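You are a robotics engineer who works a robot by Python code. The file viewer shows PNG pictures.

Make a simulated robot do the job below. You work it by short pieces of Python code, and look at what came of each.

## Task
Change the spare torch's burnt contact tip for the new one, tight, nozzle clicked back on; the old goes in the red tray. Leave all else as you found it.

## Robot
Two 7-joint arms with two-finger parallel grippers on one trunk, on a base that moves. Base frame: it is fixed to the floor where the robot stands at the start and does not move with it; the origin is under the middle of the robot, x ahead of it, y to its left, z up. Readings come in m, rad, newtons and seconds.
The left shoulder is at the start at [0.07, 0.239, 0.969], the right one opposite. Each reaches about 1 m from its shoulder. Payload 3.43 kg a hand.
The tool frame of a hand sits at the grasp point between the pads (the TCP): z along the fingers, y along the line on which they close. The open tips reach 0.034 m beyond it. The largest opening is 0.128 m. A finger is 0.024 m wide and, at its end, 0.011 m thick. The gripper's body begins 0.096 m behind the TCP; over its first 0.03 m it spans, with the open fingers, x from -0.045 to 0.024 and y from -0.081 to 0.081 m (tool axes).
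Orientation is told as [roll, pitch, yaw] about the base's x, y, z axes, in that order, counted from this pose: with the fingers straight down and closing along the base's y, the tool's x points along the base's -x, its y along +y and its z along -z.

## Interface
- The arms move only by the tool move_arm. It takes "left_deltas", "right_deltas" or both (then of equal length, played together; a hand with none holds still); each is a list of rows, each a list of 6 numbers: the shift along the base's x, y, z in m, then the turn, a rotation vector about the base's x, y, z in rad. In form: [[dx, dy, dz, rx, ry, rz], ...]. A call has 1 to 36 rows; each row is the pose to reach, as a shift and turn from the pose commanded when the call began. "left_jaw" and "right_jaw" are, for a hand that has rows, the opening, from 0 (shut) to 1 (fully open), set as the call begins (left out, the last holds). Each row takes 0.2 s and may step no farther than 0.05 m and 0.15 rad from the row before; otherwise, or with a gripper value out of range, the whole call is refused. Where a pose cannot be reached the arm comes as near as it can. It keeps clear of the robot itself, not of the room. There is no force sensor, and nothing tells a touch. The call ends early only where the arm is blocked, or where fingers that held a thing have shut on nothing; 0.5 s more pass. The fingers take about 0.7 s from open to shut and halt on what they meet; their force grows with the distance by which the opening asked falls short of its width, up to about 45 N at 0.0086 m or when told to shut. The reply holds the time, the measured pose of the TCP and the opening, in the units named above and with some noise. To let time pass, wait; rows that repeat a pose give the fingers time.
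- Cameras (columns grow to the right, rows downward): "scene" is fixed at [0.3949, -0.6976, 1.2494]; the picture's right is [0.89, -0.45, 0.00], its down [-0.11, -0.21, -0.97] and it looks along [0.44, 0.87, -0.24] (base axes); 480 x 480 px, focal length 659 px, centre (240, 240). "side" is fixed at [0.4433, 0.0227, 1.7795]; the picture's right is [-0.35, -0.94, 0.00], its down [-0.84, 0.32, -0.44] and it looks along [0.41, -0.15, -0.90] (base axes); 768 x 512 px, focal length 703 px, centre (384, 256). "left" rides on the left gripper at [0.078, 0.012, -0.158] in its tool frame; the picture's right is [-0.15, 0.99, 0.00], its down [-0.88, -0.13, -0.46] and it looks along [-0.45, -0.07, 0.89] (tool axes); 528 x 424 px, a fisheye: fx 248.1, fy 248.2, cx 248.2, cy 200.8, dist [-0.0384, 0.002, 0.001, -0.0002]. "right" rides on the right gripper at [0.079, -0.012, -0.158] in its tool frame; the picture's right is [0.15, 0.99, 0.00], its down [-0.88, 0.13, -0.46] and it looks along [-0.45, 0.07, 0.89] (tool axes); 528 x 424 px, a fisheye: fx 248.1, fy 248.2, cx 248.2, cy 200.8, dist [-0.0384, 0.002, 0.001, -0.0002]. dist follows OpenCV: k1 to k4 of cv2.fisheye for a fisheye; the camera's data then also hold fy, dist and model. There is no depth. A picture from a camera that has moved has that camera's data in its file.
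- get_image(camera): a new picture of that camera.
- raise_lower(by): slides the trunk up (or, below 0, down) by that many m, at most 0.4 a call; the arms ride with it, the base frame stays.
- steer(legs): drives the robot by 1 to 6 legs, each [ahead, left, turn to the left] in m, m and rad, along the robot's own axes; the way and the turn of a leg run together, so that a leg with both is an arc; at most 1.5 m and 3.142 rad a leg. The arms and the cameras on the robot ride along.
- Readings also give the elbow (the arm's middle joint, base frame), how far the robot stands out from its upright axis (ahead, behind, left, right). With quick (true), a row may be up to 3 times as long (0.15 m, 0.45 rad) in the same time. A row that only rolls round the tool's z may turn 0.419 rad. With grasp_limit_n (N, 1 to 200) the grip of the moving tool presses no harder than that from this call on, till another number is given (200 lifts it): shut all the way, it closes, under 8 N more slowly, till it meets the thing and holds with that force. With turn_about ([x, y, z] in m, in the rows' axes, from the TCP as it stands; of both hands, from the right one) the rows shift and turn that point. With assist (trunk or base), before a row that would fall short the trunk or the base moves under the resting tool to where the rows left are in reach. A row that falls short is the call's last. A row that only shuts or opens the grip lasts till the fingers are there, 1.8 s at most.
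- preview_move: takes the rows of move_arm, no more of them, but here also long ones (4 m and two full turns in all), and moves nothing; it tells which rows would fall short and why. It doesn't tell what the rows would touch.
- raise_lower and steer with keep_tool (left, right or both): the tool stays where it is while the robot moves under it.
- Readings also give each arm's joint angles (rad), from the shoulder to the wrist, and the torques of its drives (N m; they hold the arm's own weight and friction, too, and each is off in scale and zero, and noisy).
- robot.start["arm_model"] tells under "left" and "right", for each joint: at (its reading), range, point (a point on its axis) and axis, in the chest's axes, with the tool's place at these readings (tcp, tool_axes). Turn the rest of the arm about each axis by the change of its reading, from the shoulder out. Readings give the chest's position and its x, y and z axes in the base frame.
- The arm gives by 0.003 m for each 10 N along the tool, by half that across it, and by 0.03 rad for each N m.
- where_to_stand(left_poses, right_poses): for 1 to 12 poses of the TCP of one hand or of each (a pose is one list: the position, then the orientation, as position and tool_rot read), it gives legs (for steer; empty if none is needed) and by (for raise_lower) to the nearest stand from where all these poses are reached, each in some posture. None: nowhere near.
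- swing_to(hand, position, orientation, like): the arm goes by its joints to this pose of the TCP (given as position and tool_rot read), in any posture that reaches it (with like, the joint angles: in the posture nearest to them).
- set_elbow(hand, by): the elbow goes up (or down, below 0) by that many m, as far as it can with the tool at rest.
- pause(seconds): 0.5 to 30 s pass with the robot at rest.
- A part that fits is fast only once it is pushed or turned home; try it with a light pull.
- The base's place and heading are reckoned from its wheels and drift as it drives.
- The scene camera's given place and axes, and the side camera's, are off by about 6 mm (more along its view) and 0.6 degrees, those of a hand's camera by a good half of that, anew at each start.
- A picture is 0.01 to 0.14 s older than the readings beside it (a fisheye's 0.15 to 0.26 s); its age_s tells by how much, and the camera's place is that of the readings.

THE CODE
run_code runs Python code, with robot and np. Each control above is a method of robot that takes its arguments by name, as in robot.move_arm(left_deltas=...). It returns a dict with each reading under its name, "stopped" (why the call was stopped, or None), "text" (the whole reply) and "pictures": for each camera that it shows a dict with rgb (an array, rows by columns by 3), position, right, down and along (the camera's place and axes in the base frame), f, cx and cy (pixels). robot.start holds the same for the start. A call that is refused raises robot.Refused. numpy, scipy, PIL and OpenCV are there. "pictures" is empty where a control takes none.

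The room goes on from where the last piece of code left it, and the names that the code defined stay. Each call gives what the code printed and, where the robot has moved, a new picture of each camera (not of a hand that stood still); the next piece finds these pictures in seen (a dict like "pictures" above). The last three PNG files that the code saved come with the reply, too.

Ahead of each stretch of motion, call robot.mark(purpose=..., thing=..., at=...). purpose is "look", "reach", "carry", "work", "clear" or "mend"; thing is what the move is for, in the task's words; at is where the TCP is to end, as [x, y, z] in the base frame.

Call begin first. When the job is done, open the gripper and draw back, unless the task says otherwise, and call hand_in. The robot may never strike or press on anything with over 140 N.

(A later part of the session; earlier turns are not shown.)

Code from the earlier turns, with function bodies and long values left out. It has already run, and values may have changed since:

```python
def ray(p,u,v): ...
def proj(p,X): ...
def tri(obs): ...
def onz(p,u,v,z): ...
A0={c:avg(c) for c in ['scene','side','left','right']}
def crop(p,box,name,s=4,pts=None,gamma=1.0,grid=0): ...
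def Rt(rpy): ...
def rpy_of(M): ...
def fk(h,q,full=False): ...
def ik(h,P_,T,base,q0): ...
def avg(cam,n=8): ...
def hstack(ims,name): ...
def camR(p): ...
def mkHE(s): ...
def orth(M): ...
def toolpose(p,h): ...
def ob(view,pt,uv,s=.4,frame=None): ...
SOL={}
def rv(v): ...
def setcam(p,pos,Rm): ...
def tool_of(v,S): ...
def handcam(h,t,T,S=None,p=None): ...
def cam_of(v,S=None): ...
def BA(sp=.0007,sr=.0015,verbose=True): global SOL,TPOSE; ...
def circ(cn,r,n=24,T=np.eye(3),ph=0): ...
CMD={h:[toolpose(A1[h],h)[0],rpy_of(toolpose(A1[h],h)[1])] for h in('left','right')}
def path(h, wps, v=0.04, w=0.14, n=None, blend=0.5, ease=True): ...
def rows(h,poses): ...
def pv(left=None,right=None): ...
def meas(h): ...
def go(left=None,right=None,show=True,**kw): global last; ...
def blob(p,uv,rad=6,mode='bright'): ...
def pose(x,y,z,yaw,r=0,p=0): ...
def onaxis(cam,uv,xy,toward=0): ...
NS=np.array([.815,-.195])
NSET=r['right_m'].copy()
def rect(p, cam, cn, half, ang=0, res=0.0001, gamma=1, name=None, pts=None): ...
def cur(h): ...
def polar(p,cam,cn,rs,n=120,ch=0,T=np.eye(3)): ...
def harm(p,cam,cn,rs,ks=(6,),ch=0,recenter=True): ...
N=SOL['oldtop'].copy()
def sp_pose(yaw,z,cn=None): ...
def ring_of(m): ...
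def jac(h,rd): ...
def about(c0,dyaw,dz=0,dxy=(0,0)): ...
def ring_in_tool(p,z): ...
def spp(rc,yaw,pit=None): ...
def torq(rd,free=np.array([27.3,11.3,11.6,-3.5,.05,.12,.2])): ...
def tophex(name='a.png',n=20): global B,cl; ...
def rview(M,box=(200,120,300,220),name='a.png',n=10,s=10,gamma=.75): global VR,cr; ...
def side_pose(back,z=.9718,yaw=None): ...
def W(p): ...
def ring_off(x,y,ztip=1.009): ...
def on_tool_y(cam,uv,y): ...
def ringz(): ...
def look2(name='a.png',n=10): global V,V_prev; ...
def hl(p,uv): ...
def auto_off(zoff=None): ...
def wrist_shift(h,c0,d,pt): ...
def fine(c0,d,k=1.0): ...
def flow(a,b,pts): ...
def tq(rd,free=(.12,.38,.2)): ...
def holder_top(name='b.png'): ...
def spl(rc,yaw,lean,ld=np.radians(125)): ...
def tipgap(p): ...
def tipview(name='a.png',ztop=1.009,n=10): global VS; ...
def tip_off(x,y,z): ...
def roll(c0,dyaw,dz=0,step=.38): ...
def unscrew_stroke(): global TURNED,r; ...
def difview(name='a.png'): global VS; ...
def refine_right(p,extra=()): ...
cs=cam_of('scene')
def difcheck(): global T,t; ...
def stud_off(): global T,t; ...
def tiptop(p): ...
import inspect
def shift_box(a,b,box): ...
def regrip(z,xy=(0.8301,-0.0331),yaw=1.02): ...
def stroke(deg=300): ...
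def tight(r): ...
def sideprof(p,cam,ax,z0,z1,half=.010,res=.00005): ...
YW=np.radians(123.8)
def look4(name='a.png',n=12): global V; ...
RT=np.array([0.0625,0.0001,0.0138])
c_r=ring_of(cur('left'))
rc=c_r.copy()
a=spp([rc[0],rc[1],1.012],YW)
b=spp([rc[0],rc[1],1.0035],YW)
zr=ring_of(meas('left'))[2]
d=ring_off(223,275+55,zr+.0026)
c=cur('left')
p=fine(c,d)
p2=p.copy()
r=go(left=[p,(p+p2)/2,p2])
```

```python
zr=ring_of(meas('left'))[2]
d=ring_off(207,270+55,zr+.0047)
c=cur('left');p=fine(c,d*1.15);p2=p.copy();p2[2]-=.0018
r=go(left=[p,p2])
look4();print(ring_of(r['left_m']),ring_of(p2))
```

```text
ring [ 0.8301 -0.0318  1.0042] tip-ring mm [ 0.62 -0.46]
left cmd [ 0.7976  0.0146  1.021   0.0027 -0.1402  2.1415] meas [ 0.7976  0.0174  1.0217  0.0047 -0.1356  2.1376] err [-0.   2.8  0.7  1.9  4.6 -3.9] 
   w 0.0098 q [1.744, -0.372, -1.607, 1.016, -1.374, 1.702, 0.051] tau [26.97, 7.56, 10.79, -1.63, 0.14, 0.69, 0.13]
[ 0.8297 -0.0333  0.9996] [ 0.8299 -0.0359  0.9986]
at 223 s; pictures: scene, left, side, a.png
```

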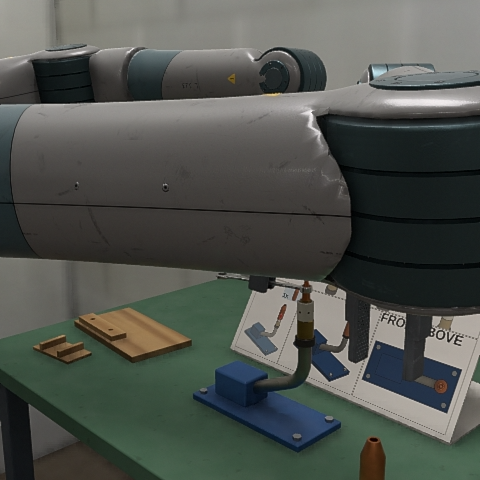

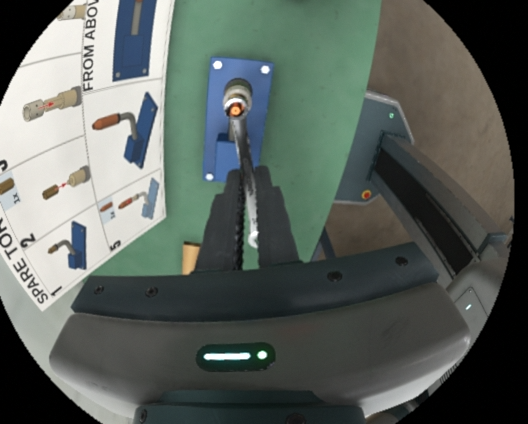

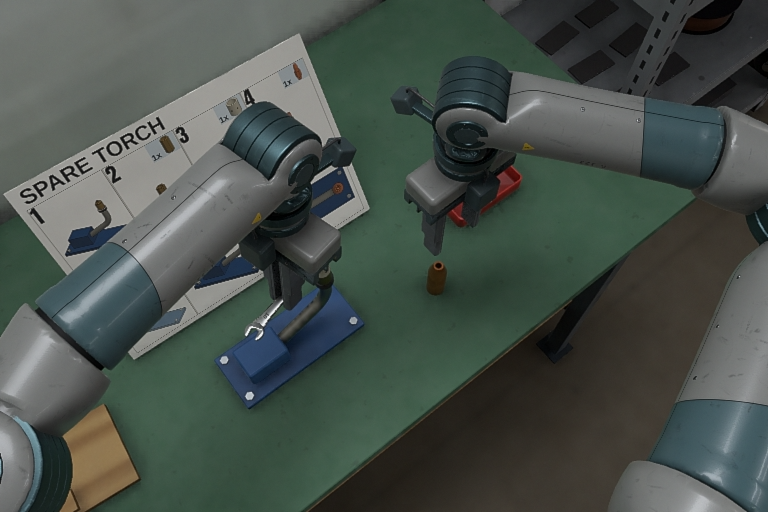

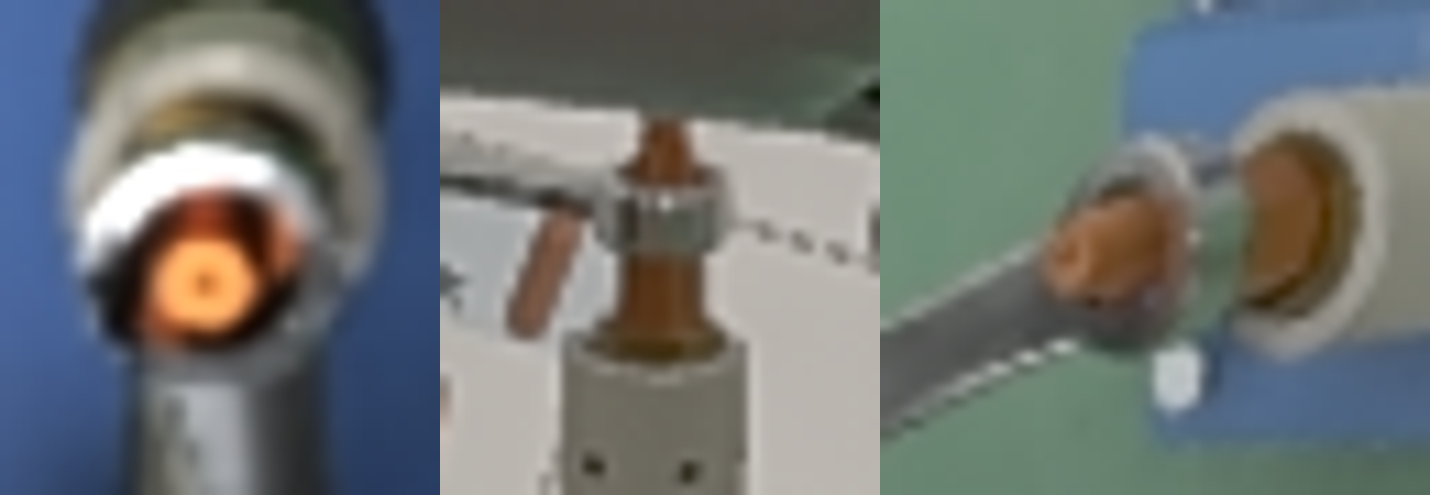

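```python
m=meas('left');T=Rt(m[3:]);rg=ring_of(m)
hd=np.array([np.cos(m[5]),np.sin(m[5]),0])
ax=np.array([N[0],N[1],0])
pts=[proj(cs,ax+[0,0,z]) for z in(1.0087,.9955,.9844)]+[proj(cs,ax+[0,0,.999]+hd*s) for s in(0.02,0.04,.06,.08,.1,.12)]
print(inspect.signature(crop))
a=crop(V['scene'],(210,262,326,315),'a.png',12,pts=pts,gamma=.7)
crop(V['left'],(207,85,287,265),'b.png',5,gamma=.9)
```

```text
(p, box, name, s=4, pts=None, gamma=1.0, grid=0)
at 223 s; pictures: a.png, b.png
```

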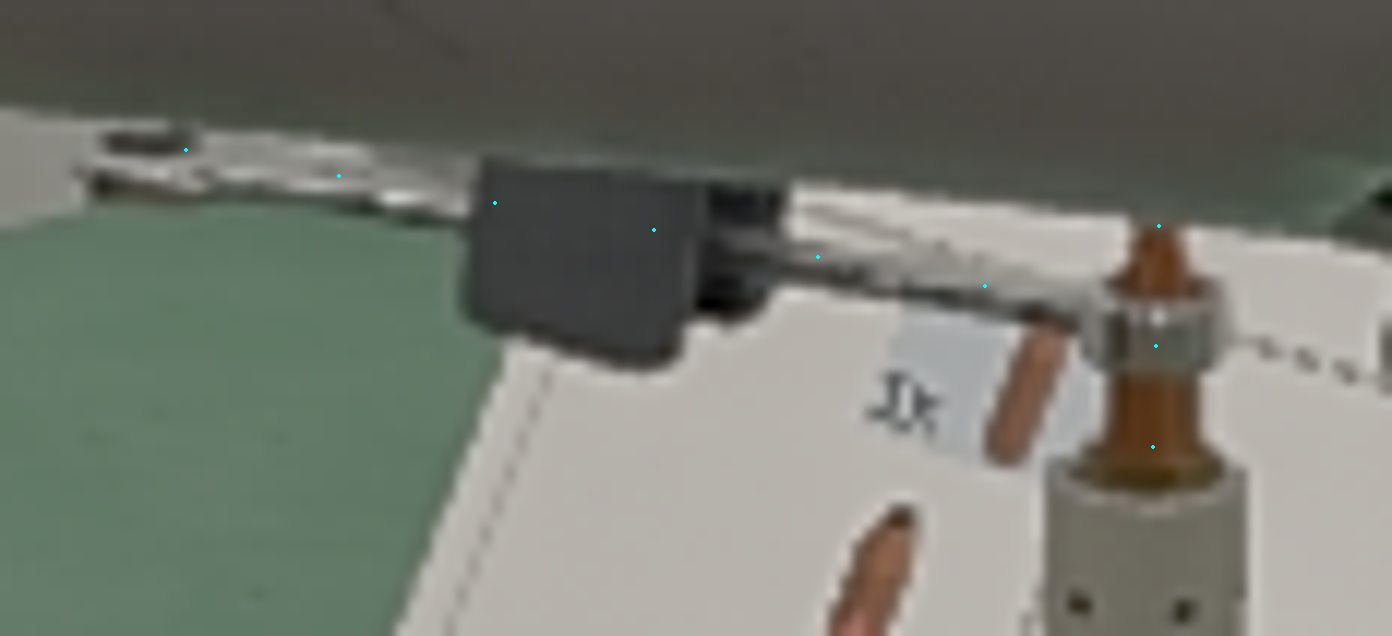

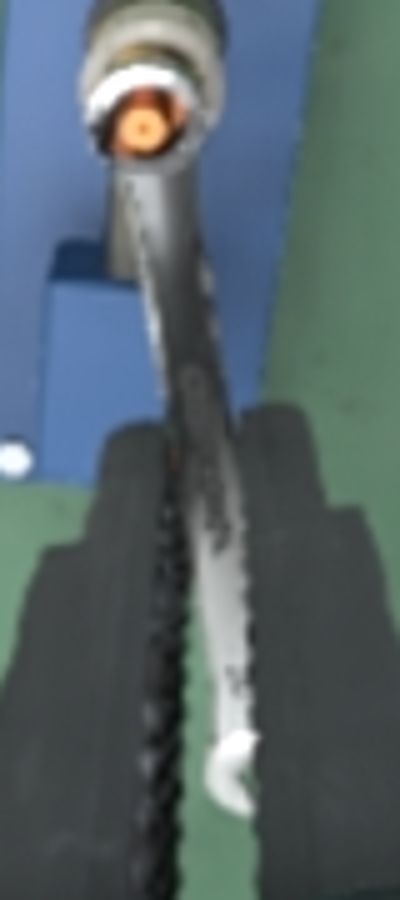

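```python
def about_ring(c,dyaw,d=(0,0,0)):
    rg=ring_of(c)+d;p=c.copy();p[5]+=dyaw;p[:3]=rg-Rt(p[3:])@RT;return p
V_prev=V
c=cur('left');p=about_ring(c,np.radians(2),(0,0,-.0012))
r=go(left=[(c+p)/2,p])
look4();print(ring_of(r['left_m']),ring_of(p))
hstack([crop(V_prev['scene'],(240,270,326,310),None,8,gamma=.7),crop(V['scene'],(240,270,326,310),None,8,gamma=.7)],'b.png')
```

```text
left cmd [ 0.7959  0.0135  1.0198  0.0027 -0.1402  2.1764] meas [ 0.7957  0.0162  1.0235  0.0044 -0.1393  2.172 ] err [-0.2  2.7  3.6  1.7  0.9 -4.4] 
   w 0.0098 q [1.742, -0.374, -1.609, 1.016, -1.368, 1.705, 0.089] tau [27.28, 9.02, 11.07, -1.11, 0.25, 1.09, 0.17]
[ 0.8295 -0.0333  1.0011] [ 0.8299 -0.0359  0.9974]
at 223 s; pictures: scene, side, a.png, b.png
```

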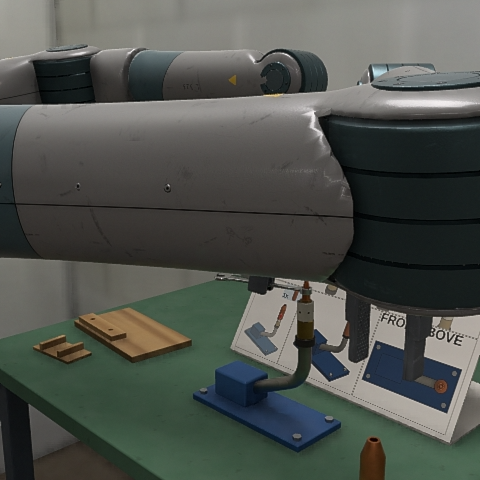

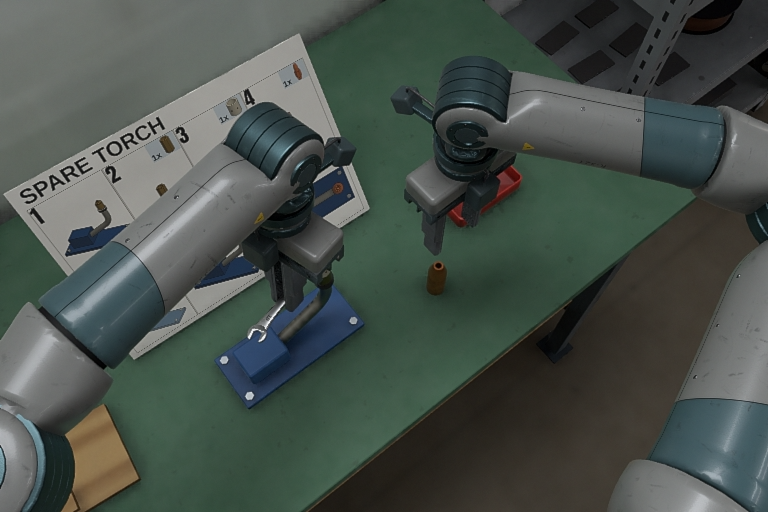

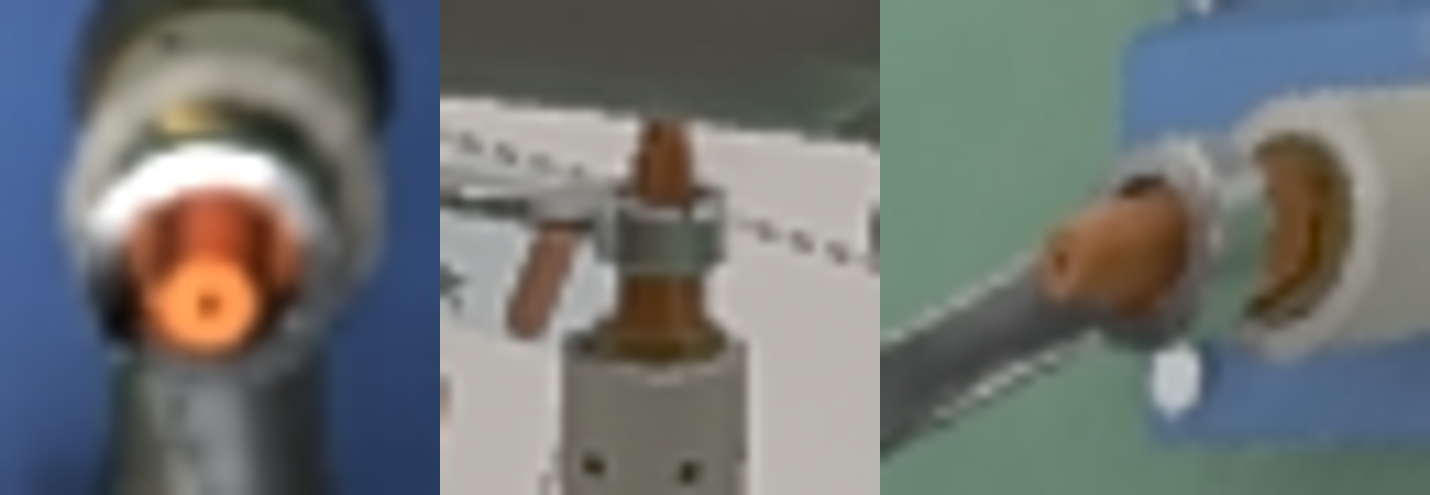

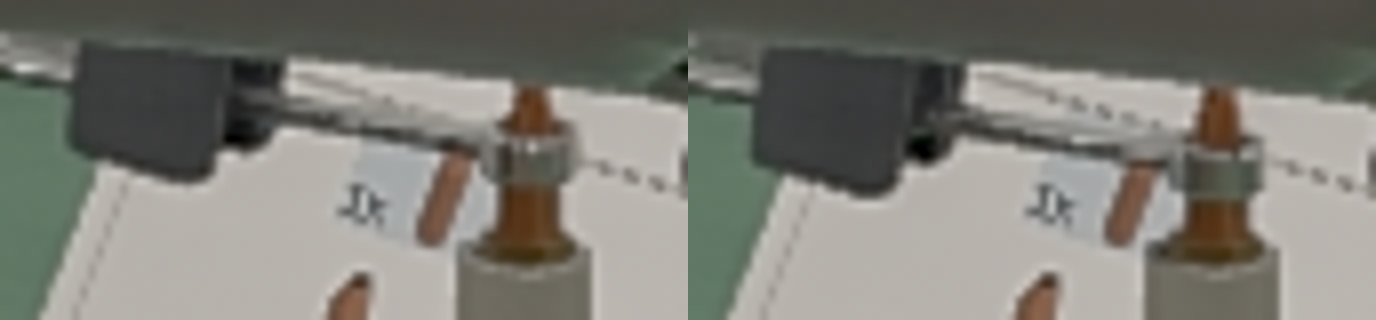

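```python
tq(r)
c=cur('left');hd=np.array([np.cos(c[5]),np.sin(c[5]),0])
p=about_ring(c,0,hd*.0009+[0,0,-.0046])
robot.mark(purpose="work",thing="new contact tip, tightened with the spanner",at=about_ring(p,np.radians(-35))[:3].round(4).tolist())
r=go(left=[c+(p-c)*k for k in(.3,.7,1)]);tq(r)
look4();print(ring_of(r['left_m']),ring_of(p))
```

```text
yaw cmd 124.7 meas 124.4  F -1.8 2.2  Mz -0.01
left cmd [ 0.7954  0.0142  1.0152  0.0027 -0.1402  2.1764] meas [ 0.7947  0.0149  1.0182  0.0049 -0.1332  2.1728] err [-0.7  0.7  2.9  2.2  7.  -3.6] 
   w 0.0098 q [1.737, -0.367, -1.613, 1.033, -1.374, 1.693, 0.099] tau [25.53, 8.98, 9.61, -0.47, 0.39, 2.13, 0.17]
yaw cmd 124.7 meas 124.5  F -4.2 5.5  Mz -0.01
[ 0.8286 -0.0347  0.9962] [ 0.8294 -0.0351  0.9928]
at 225 s; pictures: scene, left, side, a.png
```

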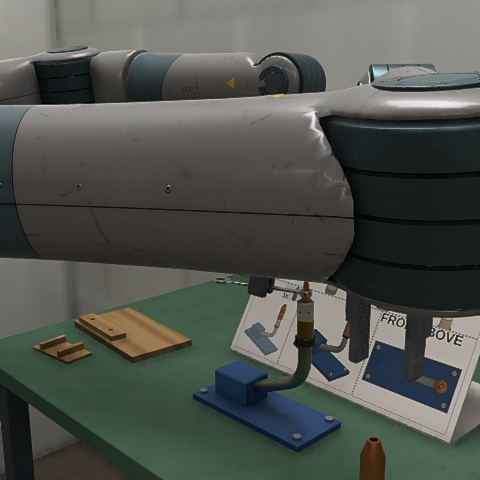

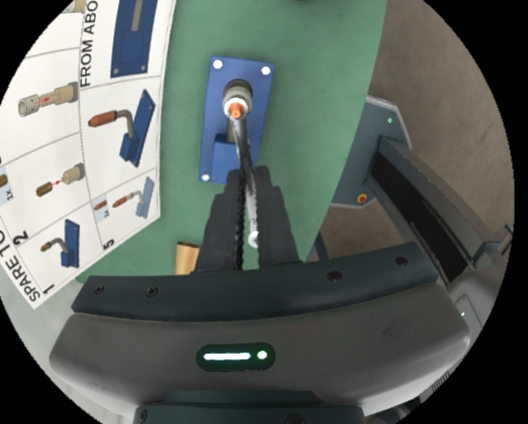

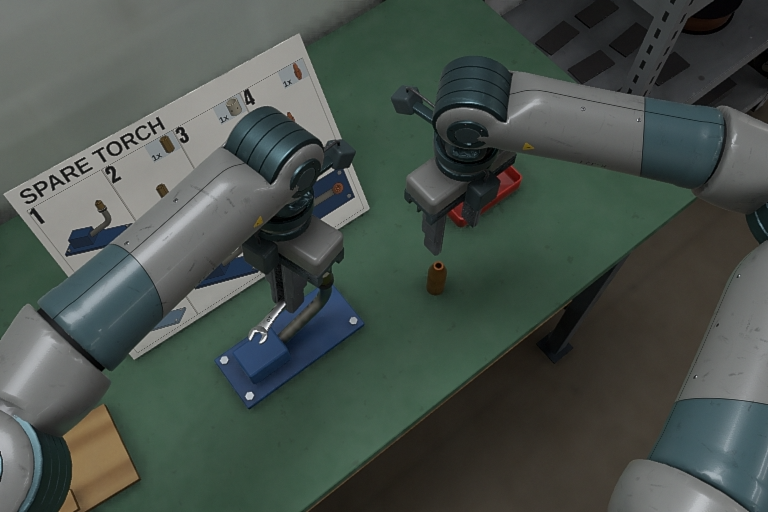

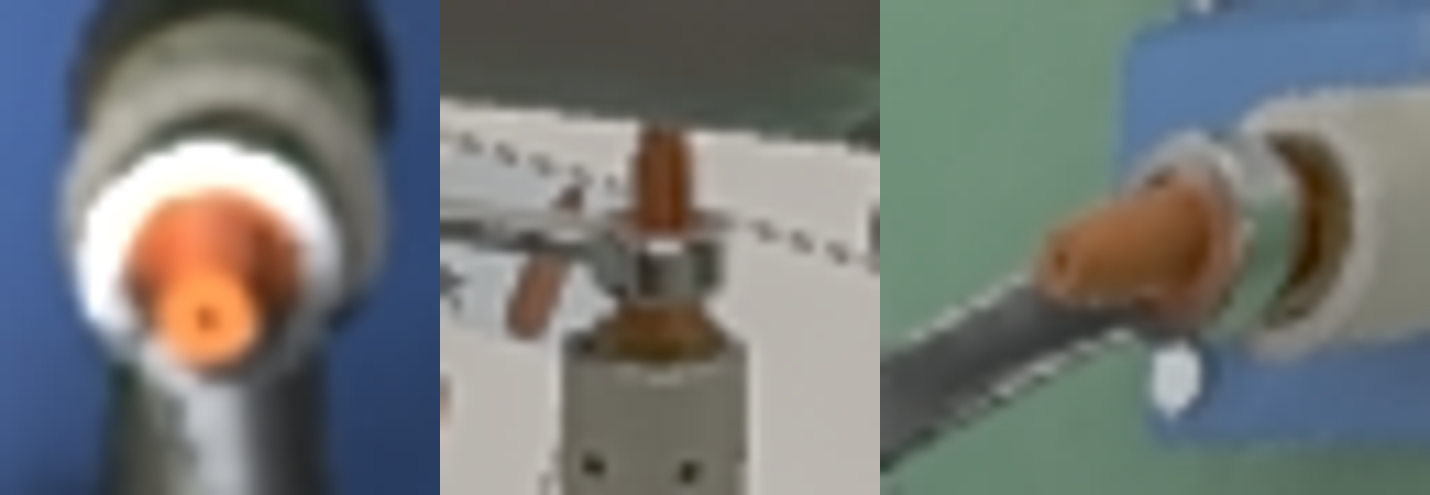

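```python
w=tq(r)
for k in range(14):
    c=cur('left');st=6 if k==0 else 3
    dd=np.clip(-w[:2]/6000,-.001,.001)*(np.linalg.norm(w[:2])>2.5)
    p=about_ring(c,-np.radians(st),np.r_[dd,-.0004 if k==0 else 0])
    r=go(left=[(c+p)/2,p] if k==0 else [p],show=False);w=tq(r)
    if r['stopped'] or abs(w[2])>.7:break
look4();print(r['left_gripper_width'],r['left_joint torques'])
```

```text
yaw cmd 124.7 meas 124.5  F -4.2 5.5  Mz -0.01
yaw cmd 118.7 meas 118.7  F -2.6 4.6  Mz -0.20
yaw cmd 115.7 meas 116.1  F 1.2 1.5  Mz -0.44
yaw cmd 112.7 meas 112.8  F 2.7 1.0  Mz -0.42
yaw cmd 109.7 meas 109.7  F 3.5 0.2  Mz -0.46
yaw cmd 106.7 meas 107.9  F 5.3 1.0  Mz -1.14
0.0098 [28.33, 10.24, 9.96, -2.51, -1.19, -0.13, -0.59]
at 228 s; pictures: scene, left, side, a.png
```

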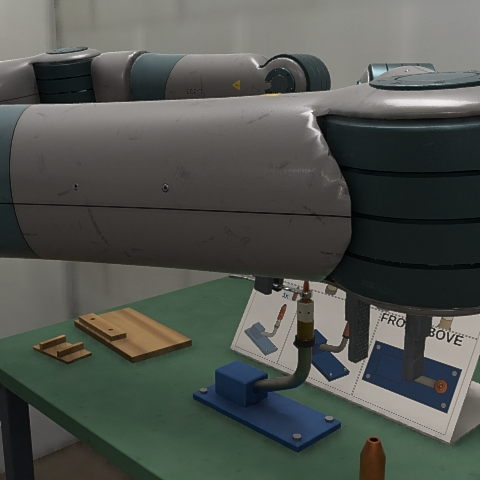

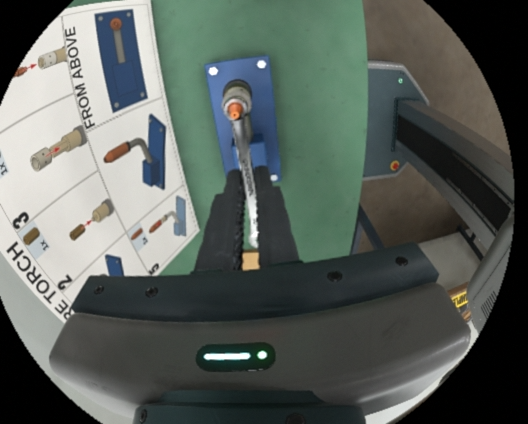

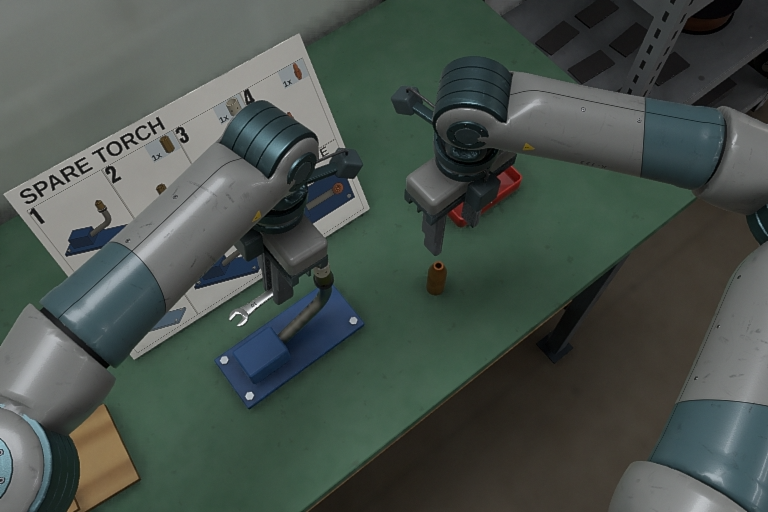

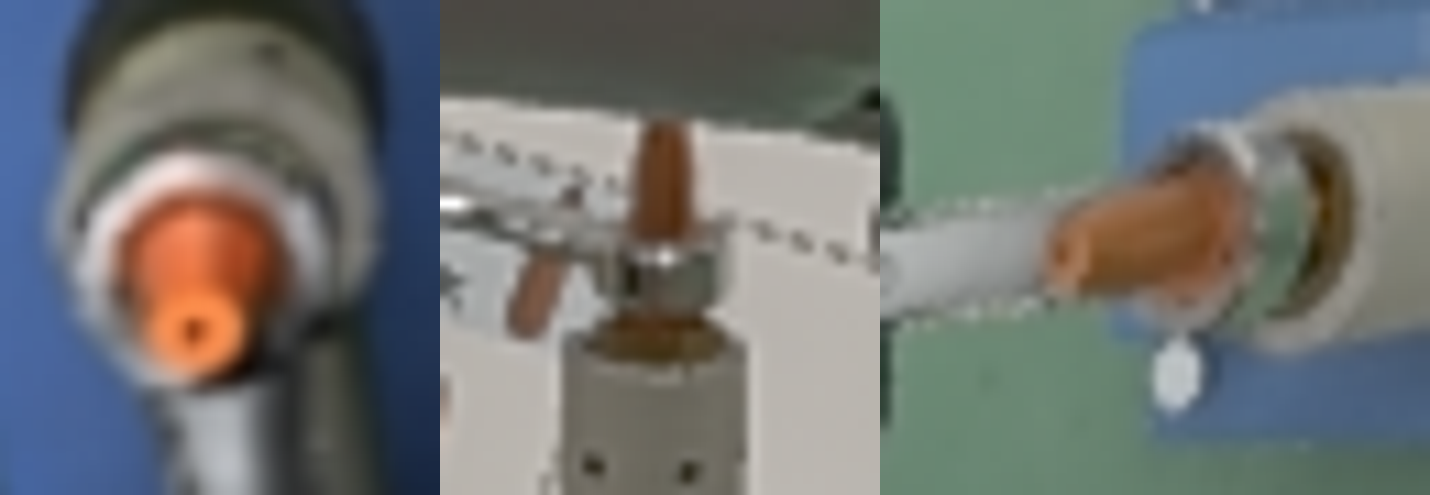

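```python
c=cur('left');print(ring_of(c))
robot.mark(purpose="clear",thing="spanner off the new contact tip",at=about_ring(c,np.radians(9),(0,0,.03))[:3].round(4).tolist())
p=about_ring(c,np.radians(8.8),(-.0005,0,0))
r=go(left=[c+(p-c)*k for k in(.4,.8,1)],show=False);w=tq(r)
c=cur('left');p=c.copy();p[2]+=.009;p[:2]+=np.clip(-w[:2]/6000,-.001,.001)+[0,.0006]
r=go(left=[c+(p-c)*k for k in(.15,.4,.7,1)]);w=tq(r)
look4()
```

```text
[ 0.8295 -0.037   0.9924]
yaw cmd 115.5 meas 115.3  F -2.2 1.3  Mz 0.02
left cmd [ 0.8037  0.0175  1.0238  0.0027 -0.1402  2.0158] meas [ 0.8043  0.0222  1.0257  0.0049 -0.1369  2.0114] err [ 0.6  4.7  1.9  2.1  3.3 -4.4] 
   w 0.0098 q [1.747, -0.37, -1.607, 1.011, -1.389, 1.707, -0.084] tau [27.36, 8.66, 11.3, -1.2, 0.21, 1.39, 0.16]
yaw cmd 115.5 meas 115.2  F -2.3 3.2  Mz 0.00
at 231 s; pictures: scene, left, side, a.png
```

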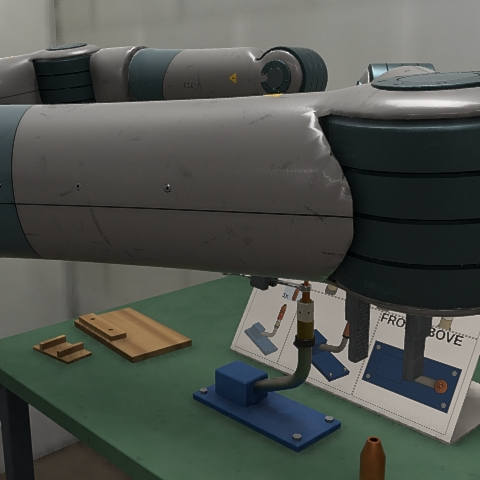

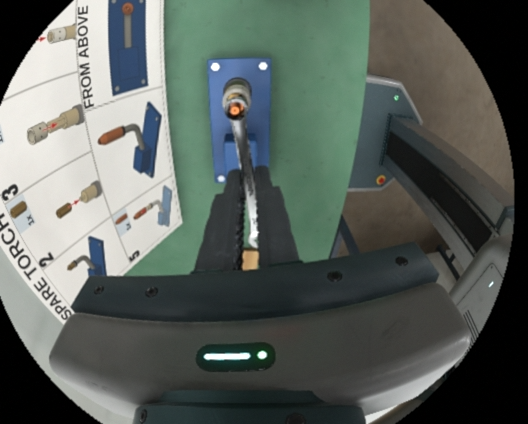

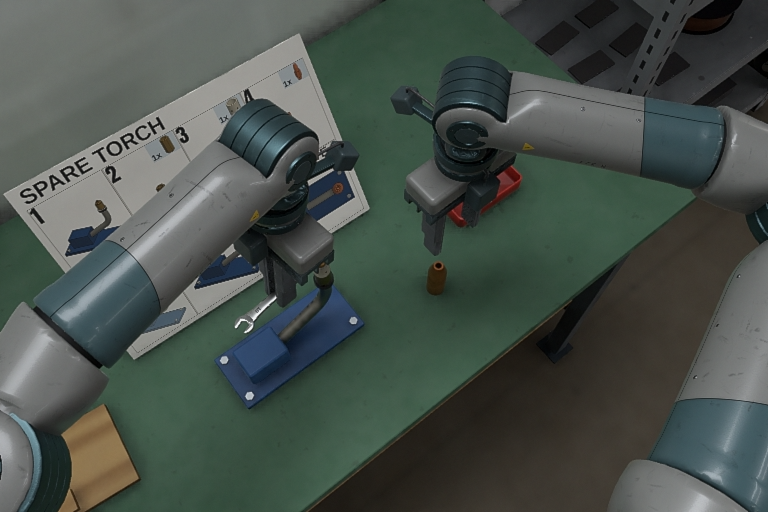

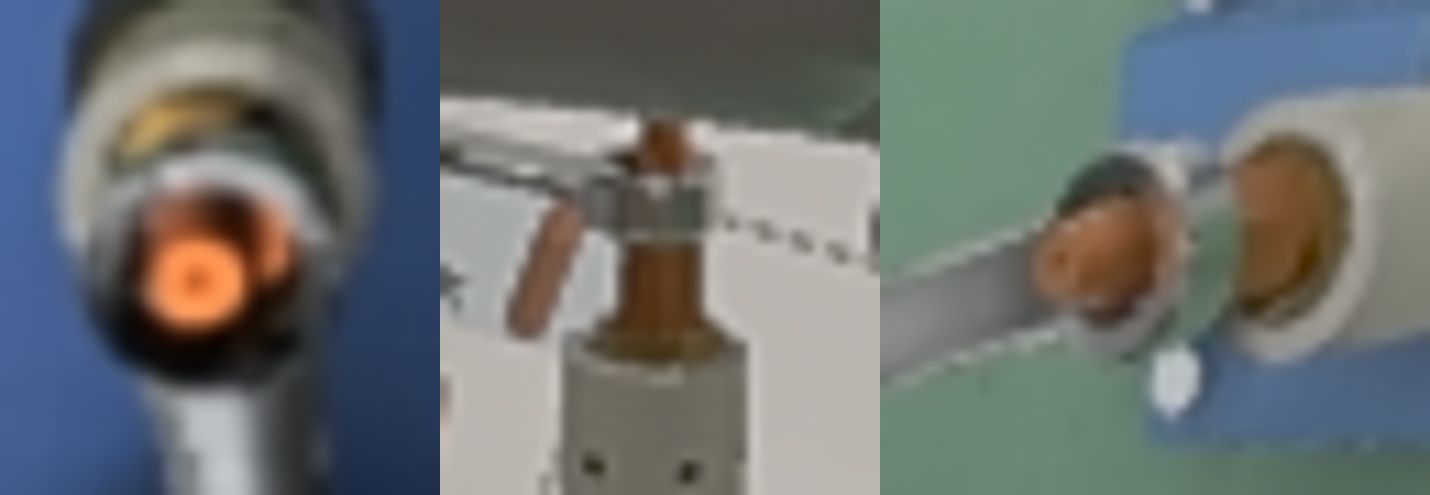

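```python
c=cur('left')
RING0=np.array([0.6272,0.3233,0.8222])
hov=spp(RING0+[0,-.001,.022],1.967)
robot.mark(purpose="carry",thing="spanner",at=spp(RING0,1.967)[:3].round(4).tolist())
up=[c+np.r_[.0005*min(1,k/.003),-.0007*min(1,k/.003),k,0,0,0] for k in(.003,.009,.018,.03)]
CMD_save=[x.copy() for x in CMD['left']]
CMD['left']=[up[-1][:3].copy(),up[-1][3:].copy()]
P2=path('left',[(c[0]-.002,c[1]+.004,1.08,c[5]),(0.66,0.29,1.02,1.98,hov[3],hov[4]),(hov[0],hov[1],.93,hov[5]),W(hov)],v=.04)
CMD['left']=CMD_save
PL=np.vstack([up,P2]);print(len(PL),hov);pv(PL)
r=go(left=PL)
VL=avg('left',10);VS=avg('scene',12)
hstack([crop(VL,(170,50,330,270),None,3.2,gamma=.9),crop(VS,(10,300,130,385),None,8,gamma=.7)],'a.png')
```

```text
19 [ 0.6041  0.3777  0.8665  0.     -0.138   1.967 ]
every row is in reach
left cmd [ 0.6041  0.3777  0.8665  0.     -0.138   1.967 ] meas [ 0.6077  0.381   0.8695  0.0045 -0.1369  1.9628] err [ 3.6  3.3  3.1  4.5  1.1 -4.2] 
   w 0.0098 q [1.536, 0.616, -1.778, 2.147, -1.716, 1.534, 0.038] tau [25.61, 5.53, 12.16, 0.85, -0.06, 0.24, 0.29]
at 235 s; pictures: scene, left, side, a.png
```

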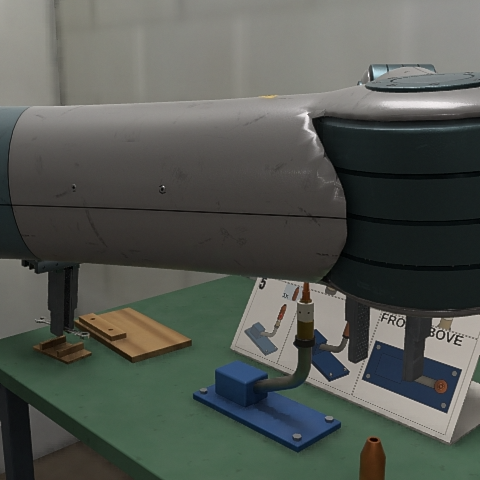

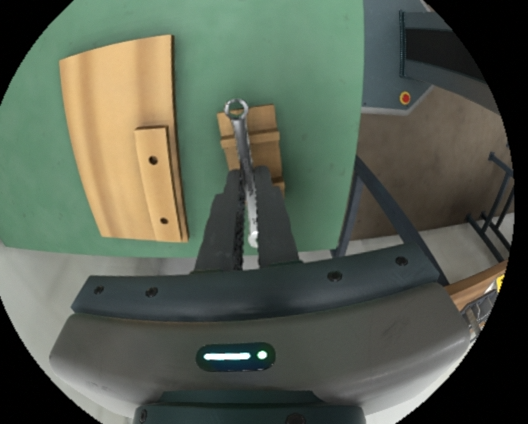

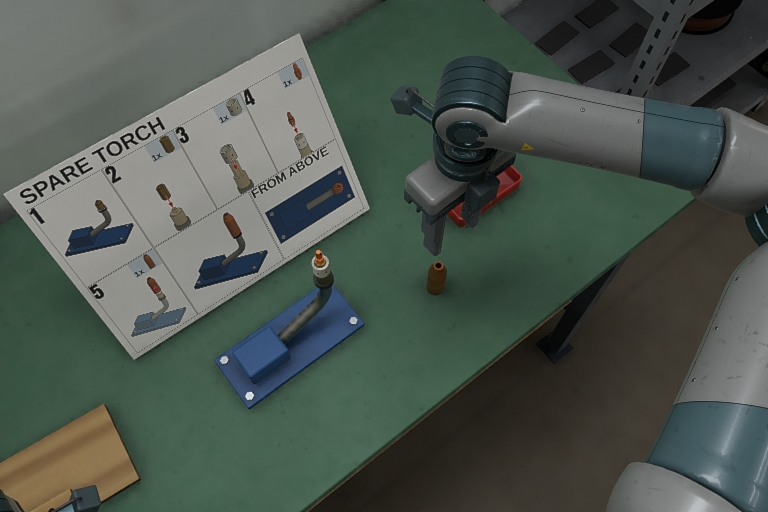

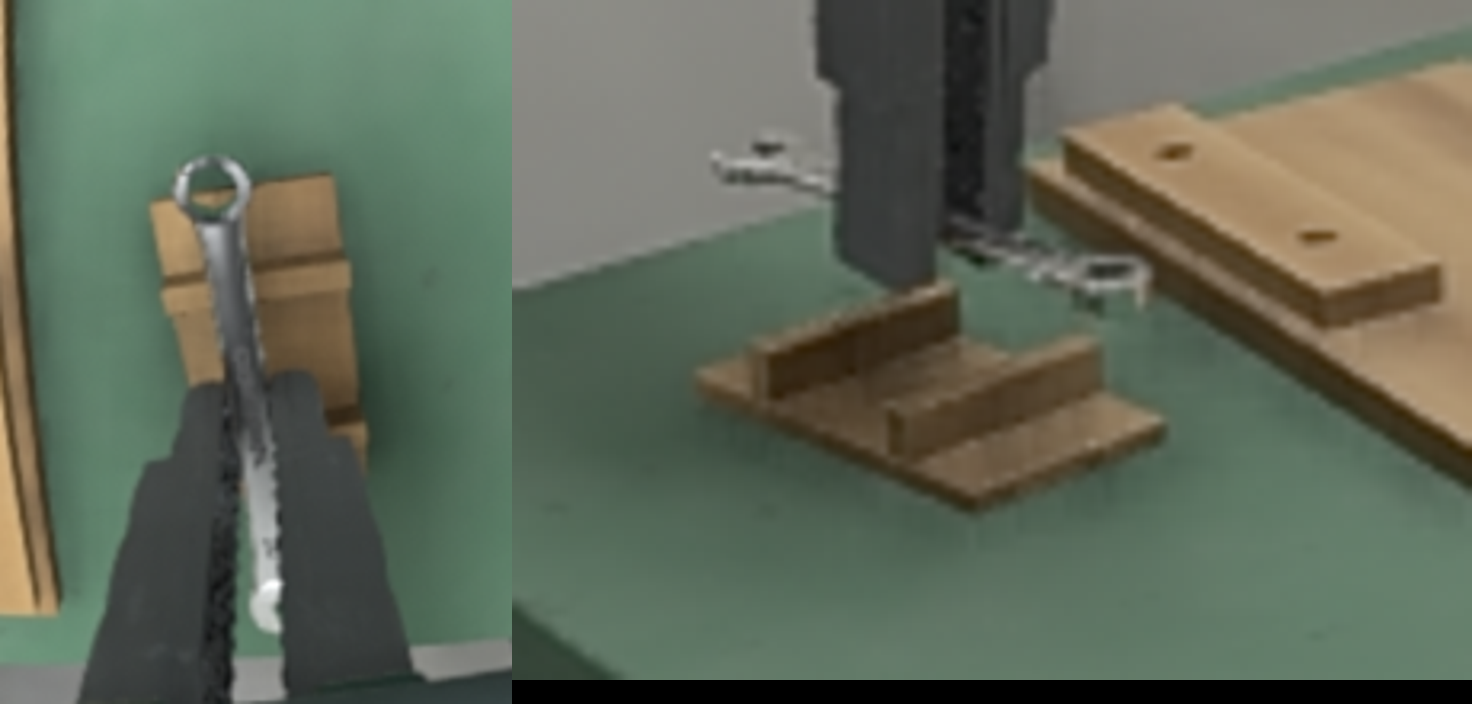

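```python
p=spp(RING0+[-.0025,-.003,-.0027],1.967)
r=go(left=path('left',[W(p)],v=.008))
print(ring_of(r['left_m']))
VS=avg('scene',12)
hstack([crop(A0['scene'],(25,315,105,370),None,9,gamma=.7),crop(VS,(25,315,105,370),None,9,gamma=.7)],'a.png')
```

```text
left cmd [ 0.6016  0.3757  0.8418  0.     -0.138   1.967 ] meas [ 0.6042  0.3792  0.8448  0.0033 -0.1376  1.9648] err [ 2.5  3.5  3.1  3.3  0.4 -2.2] 
   w 0.0098 q [1.492, 0.607, -1.798, 2.142, -1.768, 1.515, 0.052] tau [25.14, 4.43, 11.74, 1.49, -0.01, 0.23, 0.26]
[0.6271 0.3237 0.8226]
at 236 s; pictures: scene, left, side, a.png
```

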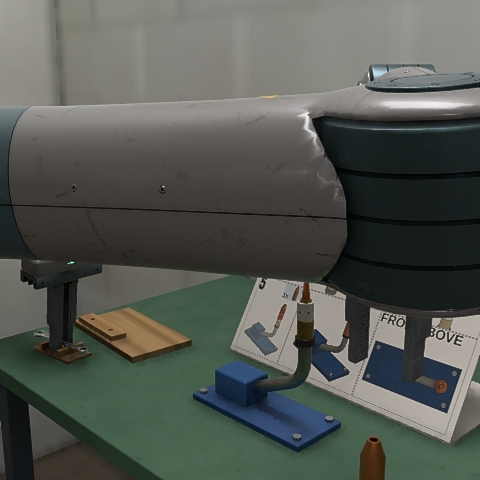

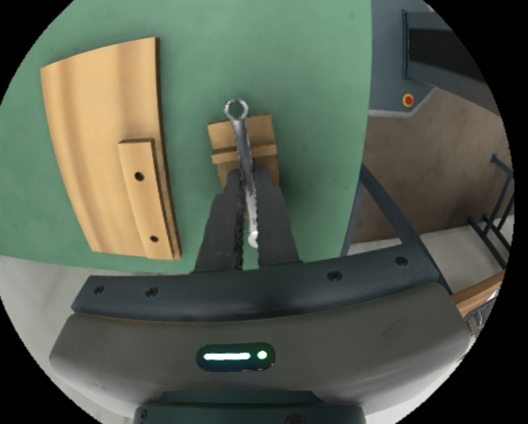

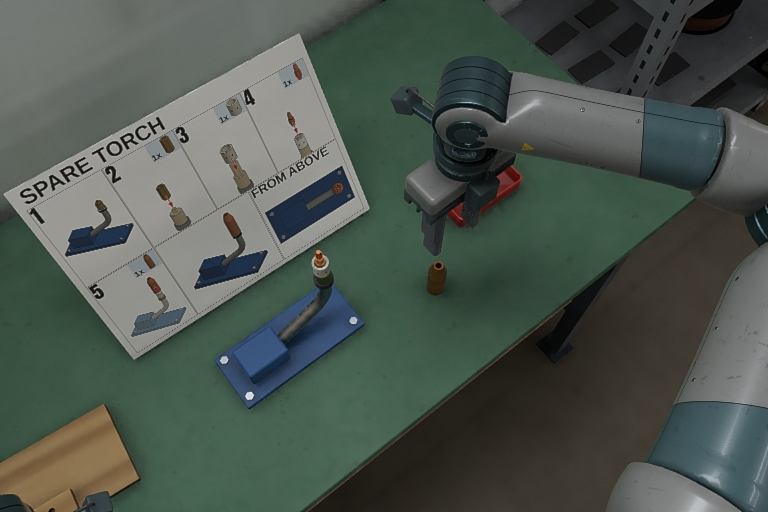

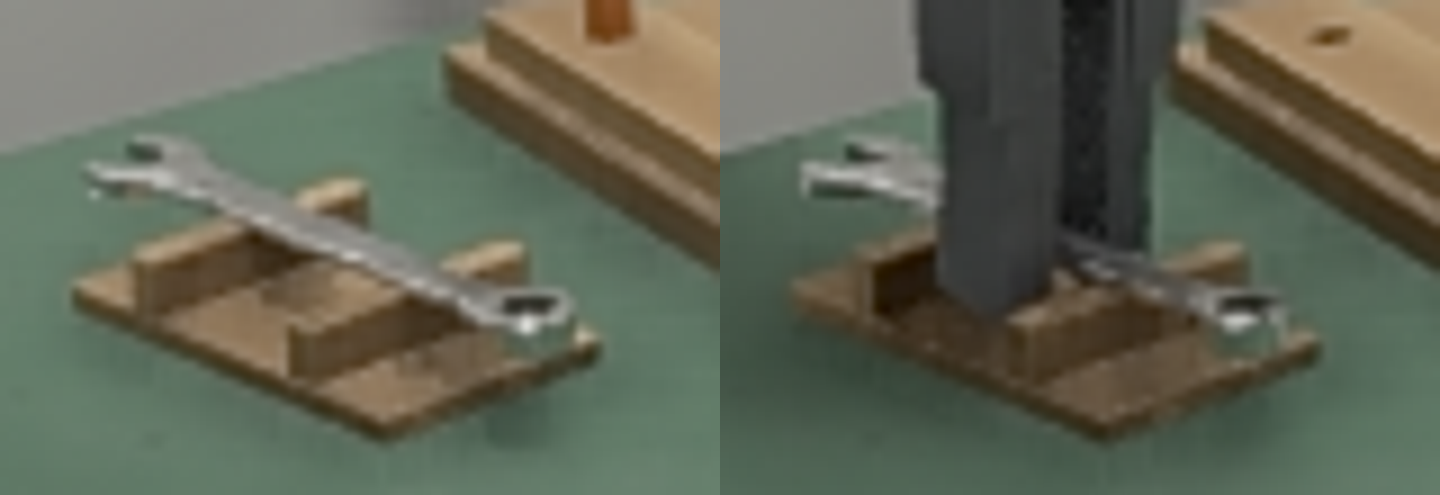

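```python
robot.mark(purpose="clear",thing="spanner",at=[0.50,0.42,1.02])
c=cur('left')
r=go(left=[c],left_jaw=.22,show=False);print(r['left_gripper_width'])
VR=avg('right',16);cr=handcam('right',*toolpose(VR,'right'))
print(SOL['noz2'],NS,NSET)
VS=avg('scene',12)
hstack([crop(VR,(220,113,260,158),None,12,gamma=.8,pts=[proj(cr,SOL['noz2'])]),crop(VS,(25,315,105,370),None,9,gamma=.7)],'a.png')
ims=[]
tp=onz(cr,48+(713-600)/20,72+370/20,1.0087)
hstack([crop(VS,(292,275,322,312),None,20,gamma=.6),crop(VR,(48,72,88,104),None,20,gamma=.7)],'b.png')
```

```text
0.0277
[ 0.8165 -0.1956  0.8751] [ 0.815 -0.195] [ 0.8153 -0.1973  0.8529 -0.0013  0.0007  0.3268]
at 237 s; pictures: scene, left, side, a.png, b.png
```

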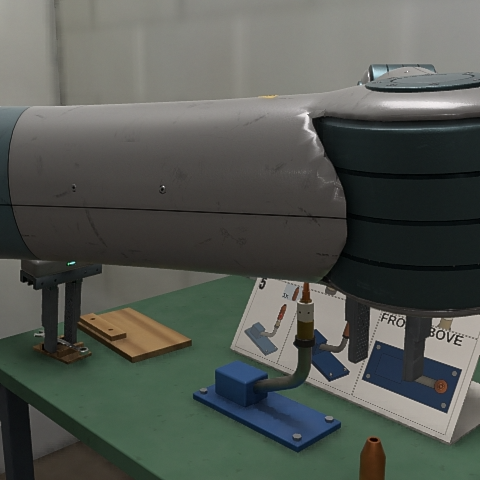

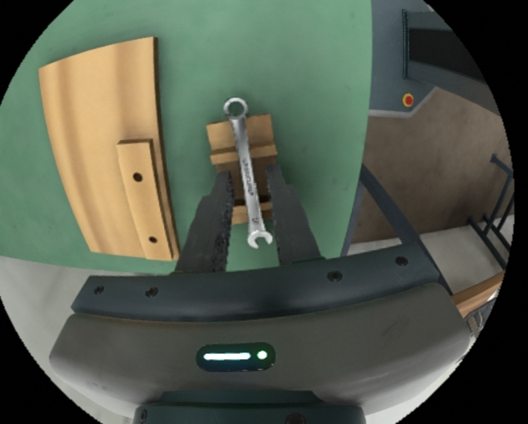

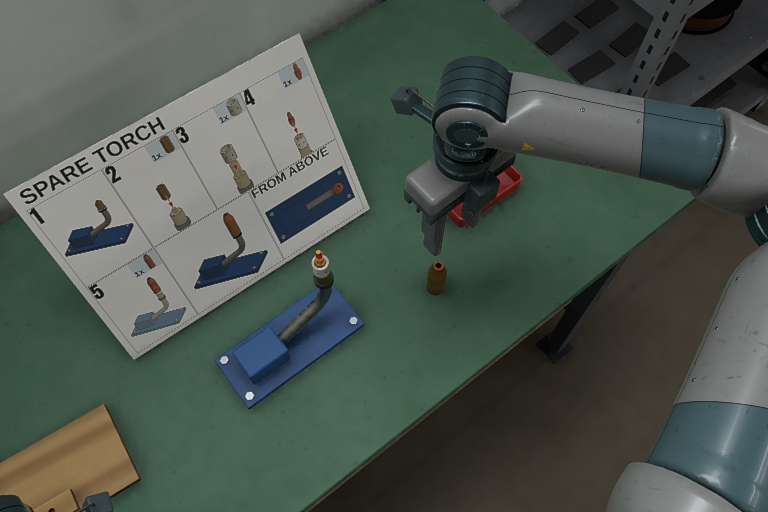

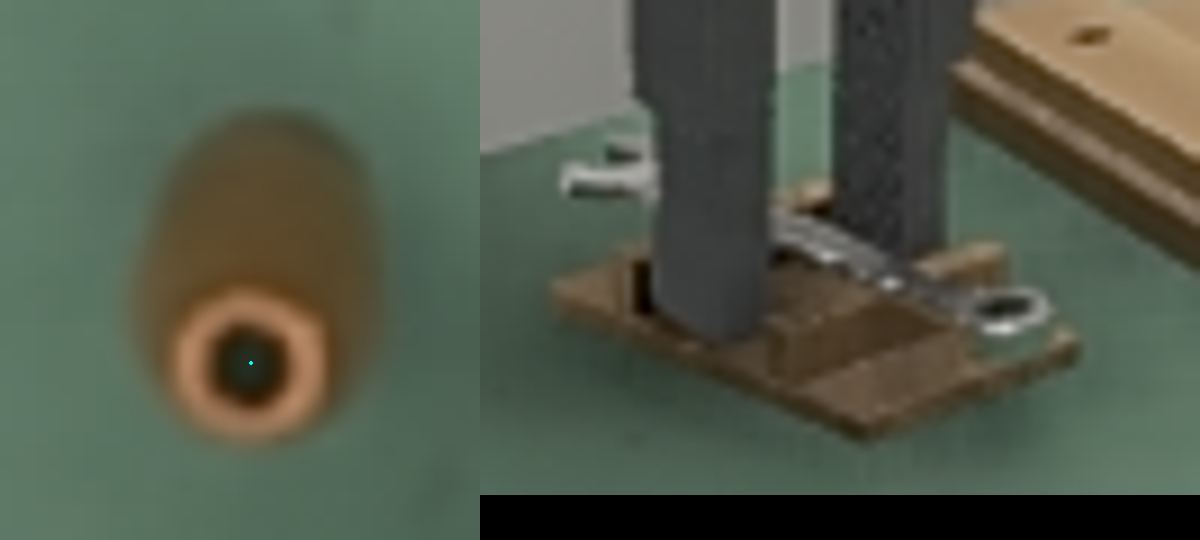

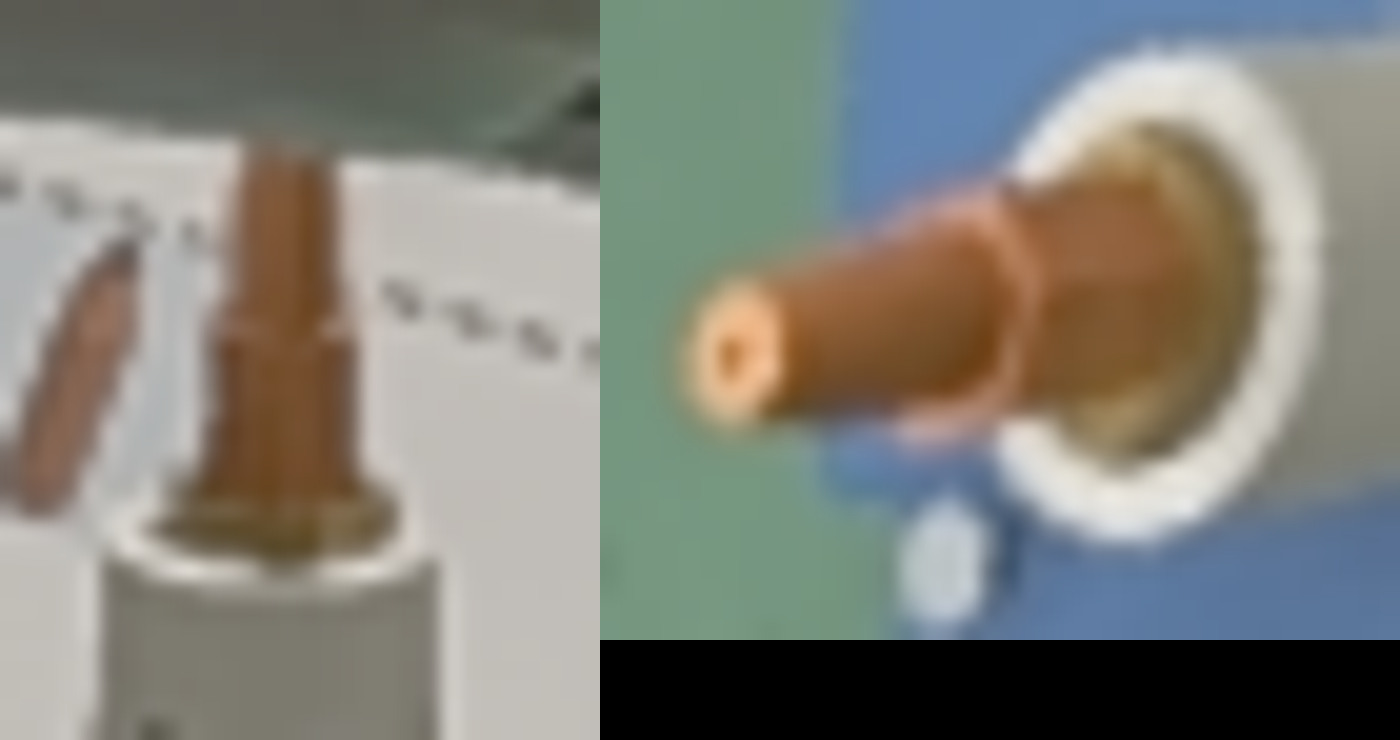

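```python
YN=0.327-np.pi
robot.mark(purpose="reach",thing="nozzle",at=[0.8163,-0.1942,0.8525])
c=cur('left')
PL=path('left',[(c[0],c[1],.94,c[5]),(0.47,0.42,1.02,1.967,0,0)],v=.03)
PR=path('right',[(0.8163,-0.1942,0.93,YN),(0.8163,-0.1942,0.8525,YN)],n=len(PL))
pv(PL,PR)
r=go(left=PL,right=PR)
VR=avg('right',12);t,T=toolpose(VR,'right');cr=handcam('right',t,T)
crop(VR,(198,130,298,280),'a.png',6,gamma=.8,pts=[proj(cr,t+T@[0,0,t[2]-z]) for z in(.8765,.80)])
```

```text
left hand would fall short: row 9, 10 (row 9: joint 4 at its end (1 is at the shoulder); short by 0.008 m and 0.0 rad; the last pose is in reach with the trunk moved by -0.05 m; with assist the robot looks for a place from which the rows are in reach)
left cmd [0.47  0.42  1.02  0.    0.    1.967] meas [ 0.4839  0.4216  1.015   0.0033 -0.0169  1.9626] err [ 13.9   1.6  -5.    3.3 -16.9  -4.4] 
   w 0.0277 q [1.768, 0.965, -1.564, 2.519, -1.367, 1.595, 0.045] tau [19.32, 1.68, 10.24, -1.92, 0.07, 0.31, 0.18]
right cmd [ 0.8163 -0.1942  0.8525  0.      0.     -2.8146] meas [ 0.8171 -0.1939  0.8599  0.0012 -0.     -2.8141] err [ 0.8  0.3  7.4  1.2 -0.   0.5] 
   w 0.0538 q [1.484, 1.285, -1.726, 1.991, -1.695, 1.363, 0.723] tau [15.72, 1.89, 8.51, 0.39, -0.08, -0.18, -0.16]
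at 240 s; pictures: scene, right, left, side, a.png
```

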